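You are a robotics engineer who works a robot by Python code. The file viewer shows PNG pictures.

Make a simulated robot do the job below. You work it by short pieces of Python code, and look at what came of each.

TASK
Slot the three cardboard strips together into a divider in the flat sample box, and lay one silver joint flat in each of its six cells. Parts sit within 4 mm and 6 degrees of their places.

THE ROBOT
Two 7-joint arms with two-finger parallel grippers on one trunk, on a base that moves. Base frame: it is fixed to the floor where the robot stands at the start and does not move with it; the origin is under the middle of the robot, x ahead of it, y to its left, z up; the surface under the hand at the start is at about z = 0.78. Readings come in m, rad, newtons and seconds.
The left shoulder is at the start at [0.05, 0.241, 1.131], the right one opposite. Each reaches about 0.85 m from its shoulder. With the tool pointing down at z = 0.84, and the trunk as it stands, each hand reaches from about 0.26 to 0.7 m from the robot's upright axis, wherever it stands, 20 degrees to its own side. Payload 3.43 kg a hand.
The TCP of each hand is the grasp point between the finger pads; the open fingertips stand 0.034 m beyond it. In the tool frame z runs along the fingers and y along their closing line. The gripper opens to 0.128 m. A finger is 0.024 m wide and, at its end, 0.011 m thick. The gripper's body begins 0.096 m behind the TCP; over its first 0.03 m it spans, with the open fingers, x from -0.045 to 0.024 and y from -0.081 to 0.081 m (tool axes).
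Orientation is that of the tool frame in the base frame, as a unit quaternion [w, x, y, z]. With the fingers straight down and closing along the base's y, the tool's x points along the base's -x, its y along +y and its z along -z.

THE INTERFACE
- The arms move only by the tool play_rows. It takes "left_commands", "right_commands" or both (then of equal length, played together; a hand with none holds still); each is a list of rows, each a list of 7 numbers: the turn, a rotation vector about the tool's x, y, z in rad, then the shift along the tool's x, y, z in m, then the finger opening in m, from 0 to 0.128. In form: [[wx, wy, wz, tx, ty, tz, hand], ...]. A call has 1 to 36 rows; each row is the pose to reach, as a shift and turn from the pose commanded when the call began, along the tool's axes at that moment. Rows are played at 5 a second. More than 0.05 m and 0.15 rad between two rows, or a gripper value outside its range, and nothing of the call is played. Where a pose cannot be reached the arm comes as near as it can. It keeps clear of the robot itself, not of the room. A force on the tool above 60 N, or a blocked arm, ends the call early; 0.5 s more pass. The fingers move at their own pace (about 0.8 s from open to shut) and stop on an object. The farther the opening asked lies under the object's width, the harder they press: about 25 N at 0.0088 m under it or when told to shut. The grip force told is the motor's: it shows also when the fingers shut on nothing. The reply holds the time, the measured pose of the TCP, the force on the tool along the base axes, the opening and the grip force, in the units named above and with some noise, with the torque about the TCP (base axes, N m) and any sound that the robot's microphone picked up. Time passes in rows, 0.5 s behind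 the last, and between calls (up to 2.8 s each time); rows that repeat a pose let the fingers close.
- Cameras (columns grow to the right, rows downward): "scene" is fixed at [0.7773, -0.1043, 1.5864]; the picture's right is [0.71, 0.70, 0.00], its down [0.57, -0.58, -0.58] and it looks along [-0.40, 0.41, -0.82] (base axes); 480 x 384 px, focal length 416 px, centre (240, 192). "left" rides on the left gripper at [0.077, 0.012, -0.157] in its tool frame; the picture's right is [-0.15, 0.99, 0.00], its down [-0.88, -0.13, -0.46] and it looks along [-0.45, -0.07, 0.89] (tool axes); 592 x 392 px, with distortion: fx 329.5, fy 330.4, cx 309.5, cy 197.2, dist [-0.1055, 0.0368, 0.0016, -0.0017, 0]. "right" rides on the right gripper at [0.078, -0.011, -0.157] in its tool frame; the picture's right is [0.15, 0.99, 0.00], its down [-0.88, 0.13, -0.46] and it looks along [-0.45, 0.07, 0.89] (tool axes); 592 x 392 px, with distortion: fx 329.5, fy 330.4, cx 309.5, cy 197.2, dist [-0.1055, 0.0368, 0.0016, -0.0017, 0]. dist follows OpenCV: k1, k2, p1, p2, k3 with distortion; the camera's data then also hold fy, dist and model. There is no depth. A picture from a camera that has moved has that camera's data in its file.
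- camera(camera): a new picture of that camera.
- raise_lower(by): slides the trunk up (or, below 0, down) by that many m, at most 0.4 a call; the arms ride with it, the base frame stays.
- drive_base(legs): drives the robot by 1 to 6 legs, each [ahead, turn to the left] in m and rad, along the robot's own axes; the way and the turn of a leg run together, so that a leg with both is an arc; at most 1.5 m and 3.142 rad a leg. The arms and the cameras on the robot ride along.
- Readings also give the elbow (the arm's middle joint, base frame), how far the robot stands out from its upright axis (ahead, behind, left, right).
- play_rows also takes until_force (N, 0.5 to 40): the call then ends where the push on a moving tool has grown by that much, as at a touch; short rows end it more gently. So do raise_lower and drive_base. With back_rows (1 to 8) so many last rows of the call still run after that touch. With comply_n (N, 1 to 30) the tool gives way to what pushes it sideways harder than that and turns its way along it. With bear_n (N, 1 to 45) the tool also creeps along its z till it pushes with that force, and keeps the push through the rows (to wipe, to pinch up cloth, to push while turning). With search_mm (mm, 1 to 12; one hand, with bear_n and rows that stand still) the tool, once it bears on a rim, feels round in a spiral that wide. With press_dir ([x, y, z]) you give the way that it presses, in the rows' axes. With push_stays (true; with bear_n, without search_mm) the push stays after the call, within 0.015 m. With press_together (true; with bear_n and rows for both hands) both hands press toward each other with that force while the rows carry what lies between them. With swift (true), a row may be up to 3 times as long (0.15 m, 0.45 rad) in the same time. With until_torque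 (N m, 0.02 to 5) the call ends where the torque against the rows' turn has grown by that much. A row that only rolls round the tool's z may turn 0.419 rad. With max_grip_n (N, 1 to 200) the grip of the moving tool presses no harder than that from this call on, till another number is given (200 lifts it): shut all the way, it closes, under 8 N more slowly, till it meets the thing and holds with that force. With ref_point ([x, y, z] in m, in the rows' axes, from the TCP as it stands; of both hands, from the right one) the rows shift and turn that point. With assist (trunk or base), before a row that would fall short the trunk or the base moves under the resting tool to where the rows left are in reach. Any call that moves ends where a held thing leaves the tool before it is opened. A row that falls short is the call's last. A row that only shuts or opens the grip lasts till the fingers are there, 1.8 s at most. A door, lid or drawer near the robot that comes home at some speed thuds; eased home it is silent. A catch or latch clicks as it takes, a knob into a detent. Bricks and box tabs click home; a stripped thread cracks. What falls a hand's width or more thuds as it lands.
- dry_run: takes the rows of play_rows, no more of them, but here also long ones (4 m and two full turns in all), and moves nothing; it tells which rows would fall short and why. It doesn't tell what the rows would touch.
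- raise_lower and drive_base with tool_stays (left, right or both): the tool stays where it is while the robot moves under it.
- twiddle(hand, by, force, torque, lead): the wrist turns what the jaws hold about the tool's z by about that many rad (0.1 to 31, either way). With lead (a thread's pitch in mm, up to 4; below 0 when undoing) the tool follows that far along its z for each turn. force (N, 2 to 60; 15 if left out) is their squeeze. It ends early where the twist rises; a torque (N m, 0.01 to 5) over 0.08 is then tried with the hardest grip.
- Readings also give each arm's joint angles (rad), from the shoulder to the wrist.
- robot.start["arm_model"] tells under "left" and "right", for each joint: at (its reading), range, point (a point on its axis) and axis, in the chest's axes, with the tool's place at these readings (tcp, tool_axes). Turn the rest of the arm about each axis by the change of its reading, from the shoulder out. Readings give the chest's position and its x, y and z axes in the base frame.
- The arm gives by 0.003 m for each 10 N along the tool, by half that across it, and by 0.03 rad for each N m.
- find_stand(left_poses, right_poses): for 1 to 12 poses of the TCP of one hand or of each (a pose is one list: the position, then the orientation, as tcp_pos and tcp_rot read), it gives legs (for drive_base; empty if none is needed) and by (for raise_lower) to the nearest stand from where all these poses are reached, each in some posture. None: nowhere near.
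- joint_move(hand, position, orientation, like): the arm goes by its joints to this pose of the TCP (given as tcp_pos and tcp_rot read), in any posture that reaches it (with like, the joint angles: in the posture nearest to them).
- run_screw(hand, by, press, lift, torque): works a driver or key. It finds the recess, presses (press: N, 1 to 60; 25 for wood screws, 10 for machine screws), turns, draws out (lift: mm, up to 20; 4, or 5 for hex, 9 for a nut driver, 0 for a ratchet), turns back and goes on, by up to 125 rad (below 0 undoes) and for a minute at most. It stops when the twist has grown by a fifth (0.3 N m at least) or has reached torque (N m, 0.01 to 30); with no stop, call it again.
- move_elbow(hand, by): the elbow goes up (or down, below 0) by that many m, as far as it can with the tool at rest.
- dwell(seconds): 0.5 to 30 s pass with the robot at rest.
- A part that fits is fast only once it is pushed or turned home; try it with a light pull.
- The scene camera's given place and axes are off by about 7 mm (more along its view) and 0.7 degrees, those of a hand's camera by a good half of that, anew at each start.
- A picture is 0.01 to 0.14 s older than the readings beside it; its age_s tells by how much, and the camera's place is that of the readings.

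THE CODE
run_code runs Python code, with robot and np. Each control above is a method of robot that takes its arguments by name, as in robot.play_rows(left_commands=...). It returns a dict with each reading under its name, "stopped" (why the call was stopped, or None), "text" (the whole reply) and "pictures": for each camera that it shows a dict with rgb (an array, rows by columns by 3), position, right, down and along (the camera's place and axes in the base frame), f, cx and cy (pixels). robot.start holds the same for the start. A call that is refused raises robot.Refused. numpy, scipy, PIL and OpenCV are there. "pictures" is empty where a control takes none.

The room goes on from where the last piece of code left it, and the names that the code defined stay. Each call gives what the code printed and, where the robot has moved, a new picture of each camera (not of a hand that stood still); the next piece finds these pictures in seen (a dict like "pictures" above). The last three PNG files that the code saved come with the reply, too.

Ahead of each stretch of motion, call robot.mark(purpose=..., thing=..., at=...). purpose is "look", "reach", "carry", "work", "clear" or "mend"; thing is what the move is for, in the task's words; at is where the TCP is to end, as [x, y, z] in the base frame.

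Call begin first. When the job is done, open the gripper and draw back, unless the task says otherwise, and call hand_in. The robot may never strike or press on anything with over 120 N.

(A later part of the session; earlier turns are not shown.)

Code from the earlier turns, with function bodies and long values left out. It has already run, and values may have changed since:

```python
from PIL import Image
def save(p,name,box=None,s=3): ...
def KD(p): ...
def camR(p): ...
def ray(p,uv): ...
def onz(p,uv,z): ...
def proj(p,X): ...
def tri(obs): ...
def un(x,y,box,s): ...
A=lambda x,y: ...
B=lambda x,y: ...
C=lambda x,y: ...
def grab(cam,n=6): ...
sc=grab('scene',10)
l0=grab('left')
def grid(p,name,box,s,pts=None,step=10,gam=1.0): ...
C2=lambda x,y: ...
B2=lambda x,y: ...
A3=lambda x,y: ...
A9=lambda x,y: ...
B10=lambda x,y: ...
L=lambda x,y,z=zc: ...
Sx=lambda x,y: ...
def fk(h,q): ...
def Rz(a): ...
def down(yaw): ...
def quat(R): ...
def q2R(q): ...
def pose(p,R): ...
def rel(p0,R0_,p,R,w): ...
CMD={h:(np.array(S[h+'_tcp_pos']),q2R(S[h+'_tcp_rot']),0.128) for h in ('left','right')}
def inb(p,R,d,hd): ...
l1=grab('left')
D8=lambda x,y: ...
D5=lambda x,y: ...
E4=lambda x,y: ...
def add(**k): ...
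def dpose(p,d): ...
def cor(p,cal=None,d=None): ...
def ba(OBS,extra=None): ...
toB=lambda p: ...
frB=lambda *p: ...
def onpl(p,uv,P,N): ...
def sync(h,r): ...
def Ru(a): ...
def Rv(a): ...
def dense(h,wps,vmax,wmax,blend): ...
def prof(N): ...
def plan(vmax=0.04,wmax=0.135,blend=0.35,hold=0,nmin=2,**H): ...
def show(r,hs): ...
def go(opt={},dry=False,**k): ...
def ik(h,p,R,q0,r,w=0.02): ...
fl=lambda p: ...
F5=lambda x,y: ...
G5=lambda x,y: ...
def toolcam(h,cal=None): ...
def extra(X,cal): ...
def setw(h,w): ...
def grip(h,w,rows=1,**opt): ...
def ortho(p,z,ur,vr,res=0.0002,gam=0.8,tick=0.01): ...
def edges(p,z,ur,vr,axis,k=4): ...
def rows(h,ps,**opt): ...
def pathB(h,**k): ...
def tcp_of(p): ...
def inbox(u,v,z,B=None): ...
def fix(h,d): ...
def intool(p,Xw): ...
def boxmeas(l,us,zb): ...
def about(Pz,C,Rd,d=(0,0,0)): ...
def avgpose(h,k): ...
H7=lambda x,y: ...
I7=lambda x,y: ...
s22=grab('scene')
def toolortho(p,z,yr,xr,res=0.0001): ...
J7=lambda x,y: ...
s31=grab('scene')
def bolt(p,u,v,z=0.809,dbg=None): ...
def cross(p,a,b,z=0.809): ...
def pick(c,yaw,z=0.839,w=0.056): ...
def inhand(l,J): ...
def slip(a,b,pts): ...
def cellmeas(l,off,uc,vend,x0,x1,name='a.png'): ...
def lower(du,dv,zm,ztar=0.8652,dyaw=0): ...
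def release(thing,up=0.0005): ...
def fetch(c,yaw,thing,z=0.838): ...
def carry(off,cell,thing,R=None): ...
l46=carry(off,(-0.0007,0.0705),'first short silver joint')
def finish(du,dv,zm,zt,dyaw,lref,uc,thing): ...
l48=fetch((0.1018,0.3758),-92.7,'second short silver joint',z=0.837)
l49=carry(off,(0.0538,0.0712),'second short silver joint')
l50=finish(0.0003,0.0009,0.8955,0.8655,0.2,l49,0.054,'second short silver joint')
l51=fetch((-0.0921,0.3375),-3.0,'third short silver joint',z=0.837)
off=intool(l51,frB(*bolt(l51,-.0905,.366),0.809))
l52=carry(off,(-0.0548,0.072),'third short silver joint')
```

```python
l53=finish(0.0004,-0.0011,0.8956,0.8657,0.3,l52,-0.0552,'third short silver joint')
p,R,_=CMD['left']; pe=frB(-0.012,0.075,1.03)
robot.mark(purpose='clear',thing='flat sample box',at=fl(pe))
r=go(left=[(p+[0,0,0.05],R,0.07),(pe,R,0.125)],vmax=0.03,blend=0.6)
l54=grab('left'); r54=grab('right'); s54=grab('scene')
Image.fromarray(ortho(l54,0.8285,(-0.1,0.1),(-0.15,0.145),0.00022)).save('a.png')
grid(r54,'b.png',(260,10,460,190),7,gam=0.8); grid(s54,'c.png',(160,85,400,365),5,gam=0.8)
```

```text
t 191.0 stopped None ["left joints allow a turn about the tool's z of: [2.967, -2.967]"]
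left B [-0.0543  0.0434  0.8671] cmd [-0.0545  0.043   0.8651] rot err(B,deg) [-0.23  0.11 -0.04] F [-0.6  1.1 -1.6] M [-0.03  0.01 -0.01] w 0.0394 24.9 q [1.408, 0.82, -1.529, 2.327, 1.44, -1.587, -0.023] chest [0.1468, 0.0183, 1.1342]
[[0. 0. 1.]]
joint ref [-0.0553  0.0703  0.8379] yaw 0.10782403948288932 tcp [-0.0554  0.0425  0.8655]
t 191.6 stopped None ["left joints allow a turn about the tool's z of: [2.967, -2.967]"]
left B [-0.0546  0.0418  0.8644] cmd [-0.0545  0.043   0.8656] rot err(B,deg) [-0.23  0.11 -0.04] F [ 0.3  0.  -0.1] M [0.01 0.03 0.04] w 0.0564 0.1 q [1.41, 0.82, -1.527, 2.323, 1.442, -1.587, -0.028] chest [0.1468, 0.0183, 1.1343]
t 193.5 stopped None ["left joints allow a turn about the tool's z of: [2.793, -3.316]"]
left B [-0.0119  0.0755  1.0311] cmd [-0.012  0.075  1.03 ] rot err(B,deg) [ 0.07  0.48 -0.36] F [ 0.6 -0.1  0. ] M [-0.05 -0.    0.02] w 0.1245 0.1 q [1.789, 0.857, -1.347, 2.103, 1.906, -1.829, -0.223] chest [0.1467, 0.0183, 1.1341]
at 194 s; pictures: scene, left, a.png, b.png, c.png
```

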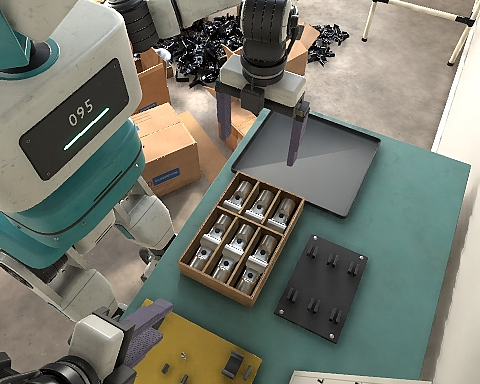

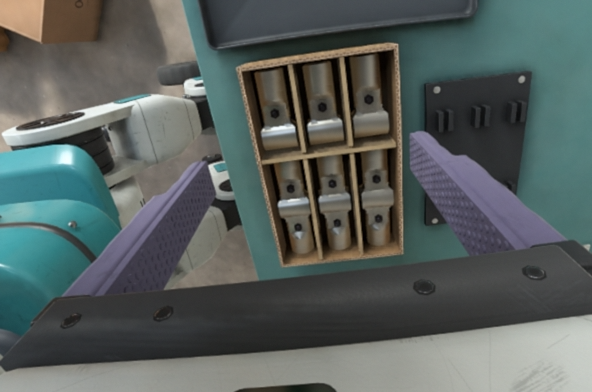

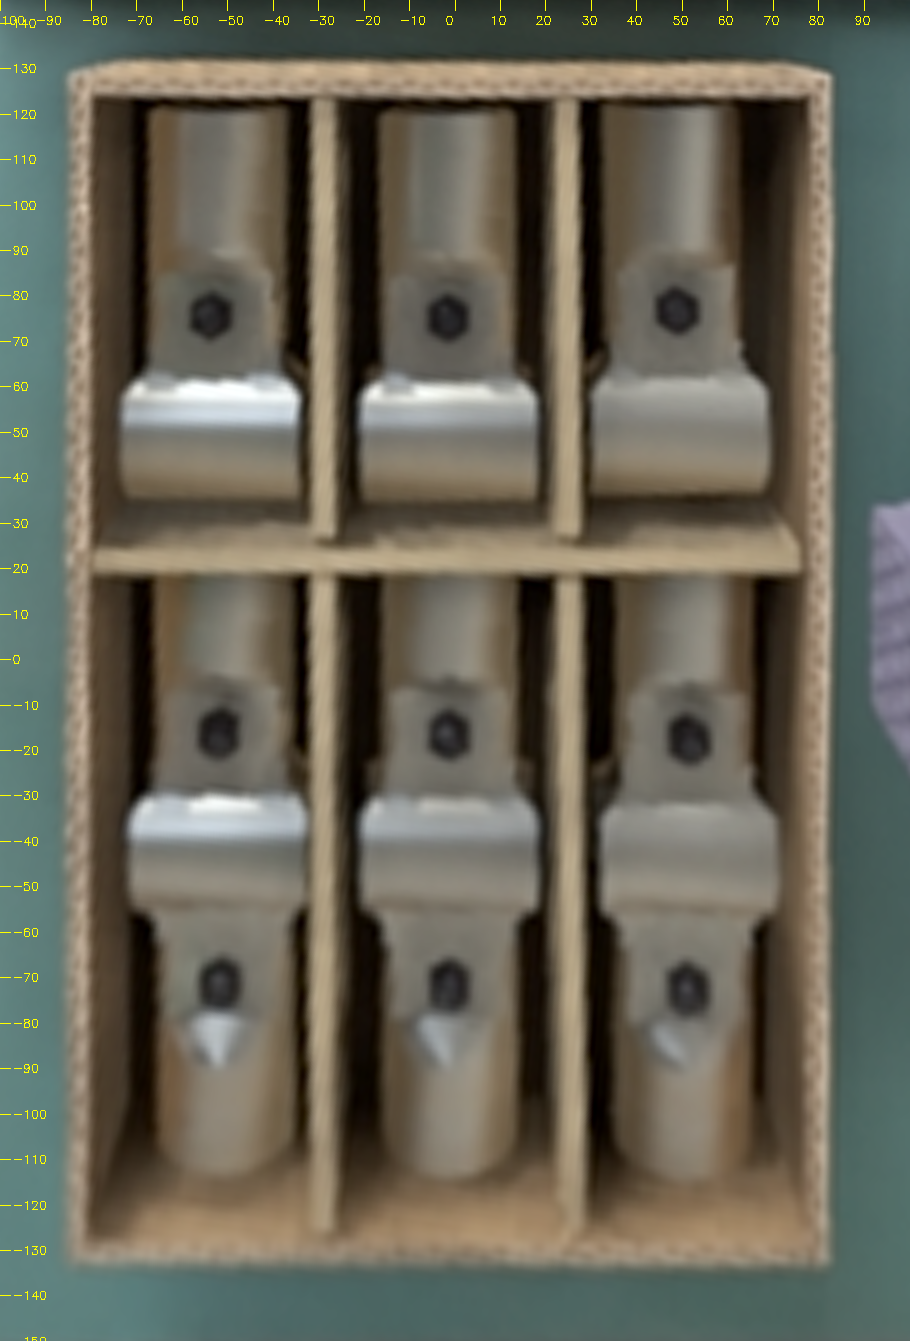

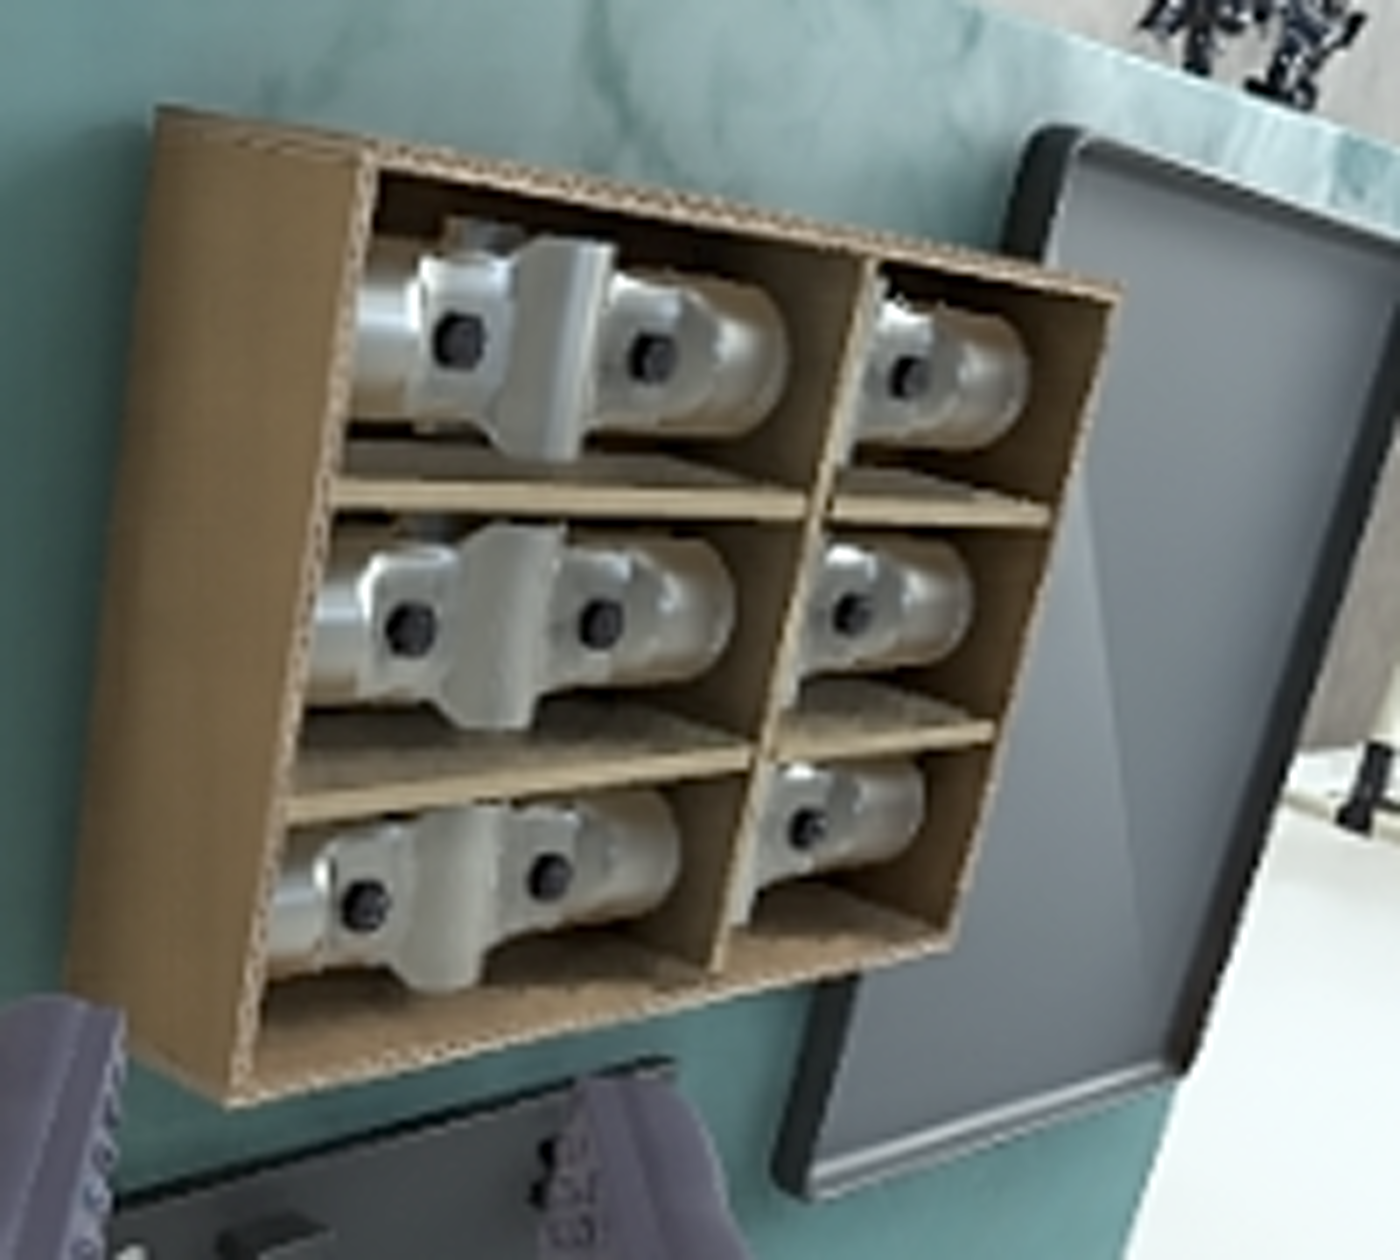

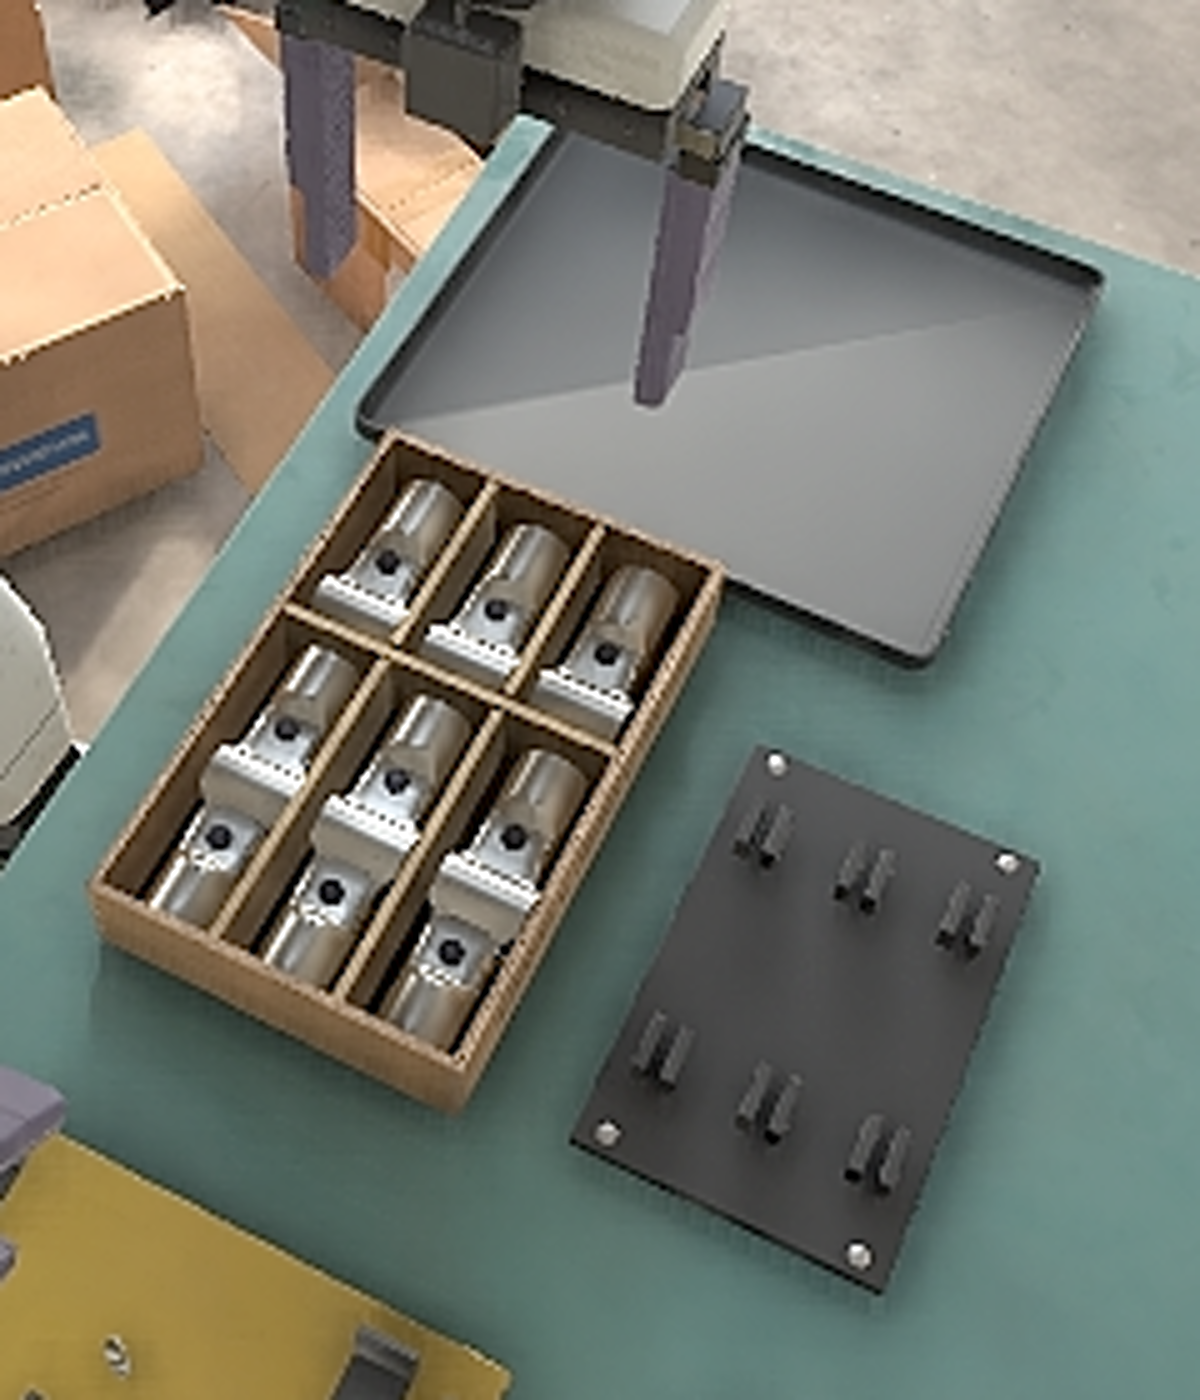

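```python
G=[(-.055,-.085,459,340),(-.055,-.027,653,358),(-.055,.072,911,376),(-.001,-.085,411,628),(-.001,-.027,602,622),(-.001,.072,854,613),(.054,-.086,365,905),(.054,-.028,550,876),(.053,.072,807,828)]
for u,v,x,y in G:
    b=bolt(l54,u,v,0.8115); q=proj(cor(l54),frB(*b,0.8115))[0]
    print(np.round(1000*toB(tri([(cor(l54),q),(cor(r54),un(x,y,(260,10),7))])[0]),1))
for vr in [(-.12,-.1),(.095,.115)]: print([edges(l54,0.828,ur,vr,'u',2) for ur in [(-.09,-.078),(-.033,-.024),(.022,.031),(.077,.088)]])
print([edges(l54,0.828,(u,u+.006),(.012,.026),'v',1) for u in (-.074,.068)])
```

```text
[-52.8 -81.4 812.5]
[-53.2 -23.5 812.8]
[-55.2  72.6 813.8]
[ -0.2 -82.1 812.3]
[ -0.3 -24.  812.8]
[ -0.8  71.9 813.5]
[ 54.8 -83.1 812.5]
[ 54.8 -25.2 812.6]
[ 52.   73.5 813.2]
[[(-85.0, 2.1), (-80.8, -6.1)], [(-31.7, 5.1), (-26.1, -5.4)], [(22.9, 4.2), (28.6, -8.3)], [(80.3, 3.8), (82.3, -7.4)]]
[[(-82.6, 3.5), (-80.5, -10.1)], [(-31.5, 10.9), (-26.5, -9.3)], [(22.4, 8.2), (27.2, -12.1)], [(78.3, 5.2), (83.0, -8.6)]]
[[(19.0, -8.5)], [(18.5, -8.5)]]
at 194 s; pictures: none, as the robot has not moved
```

Request:
hand_in()

```text
Handed in.
```

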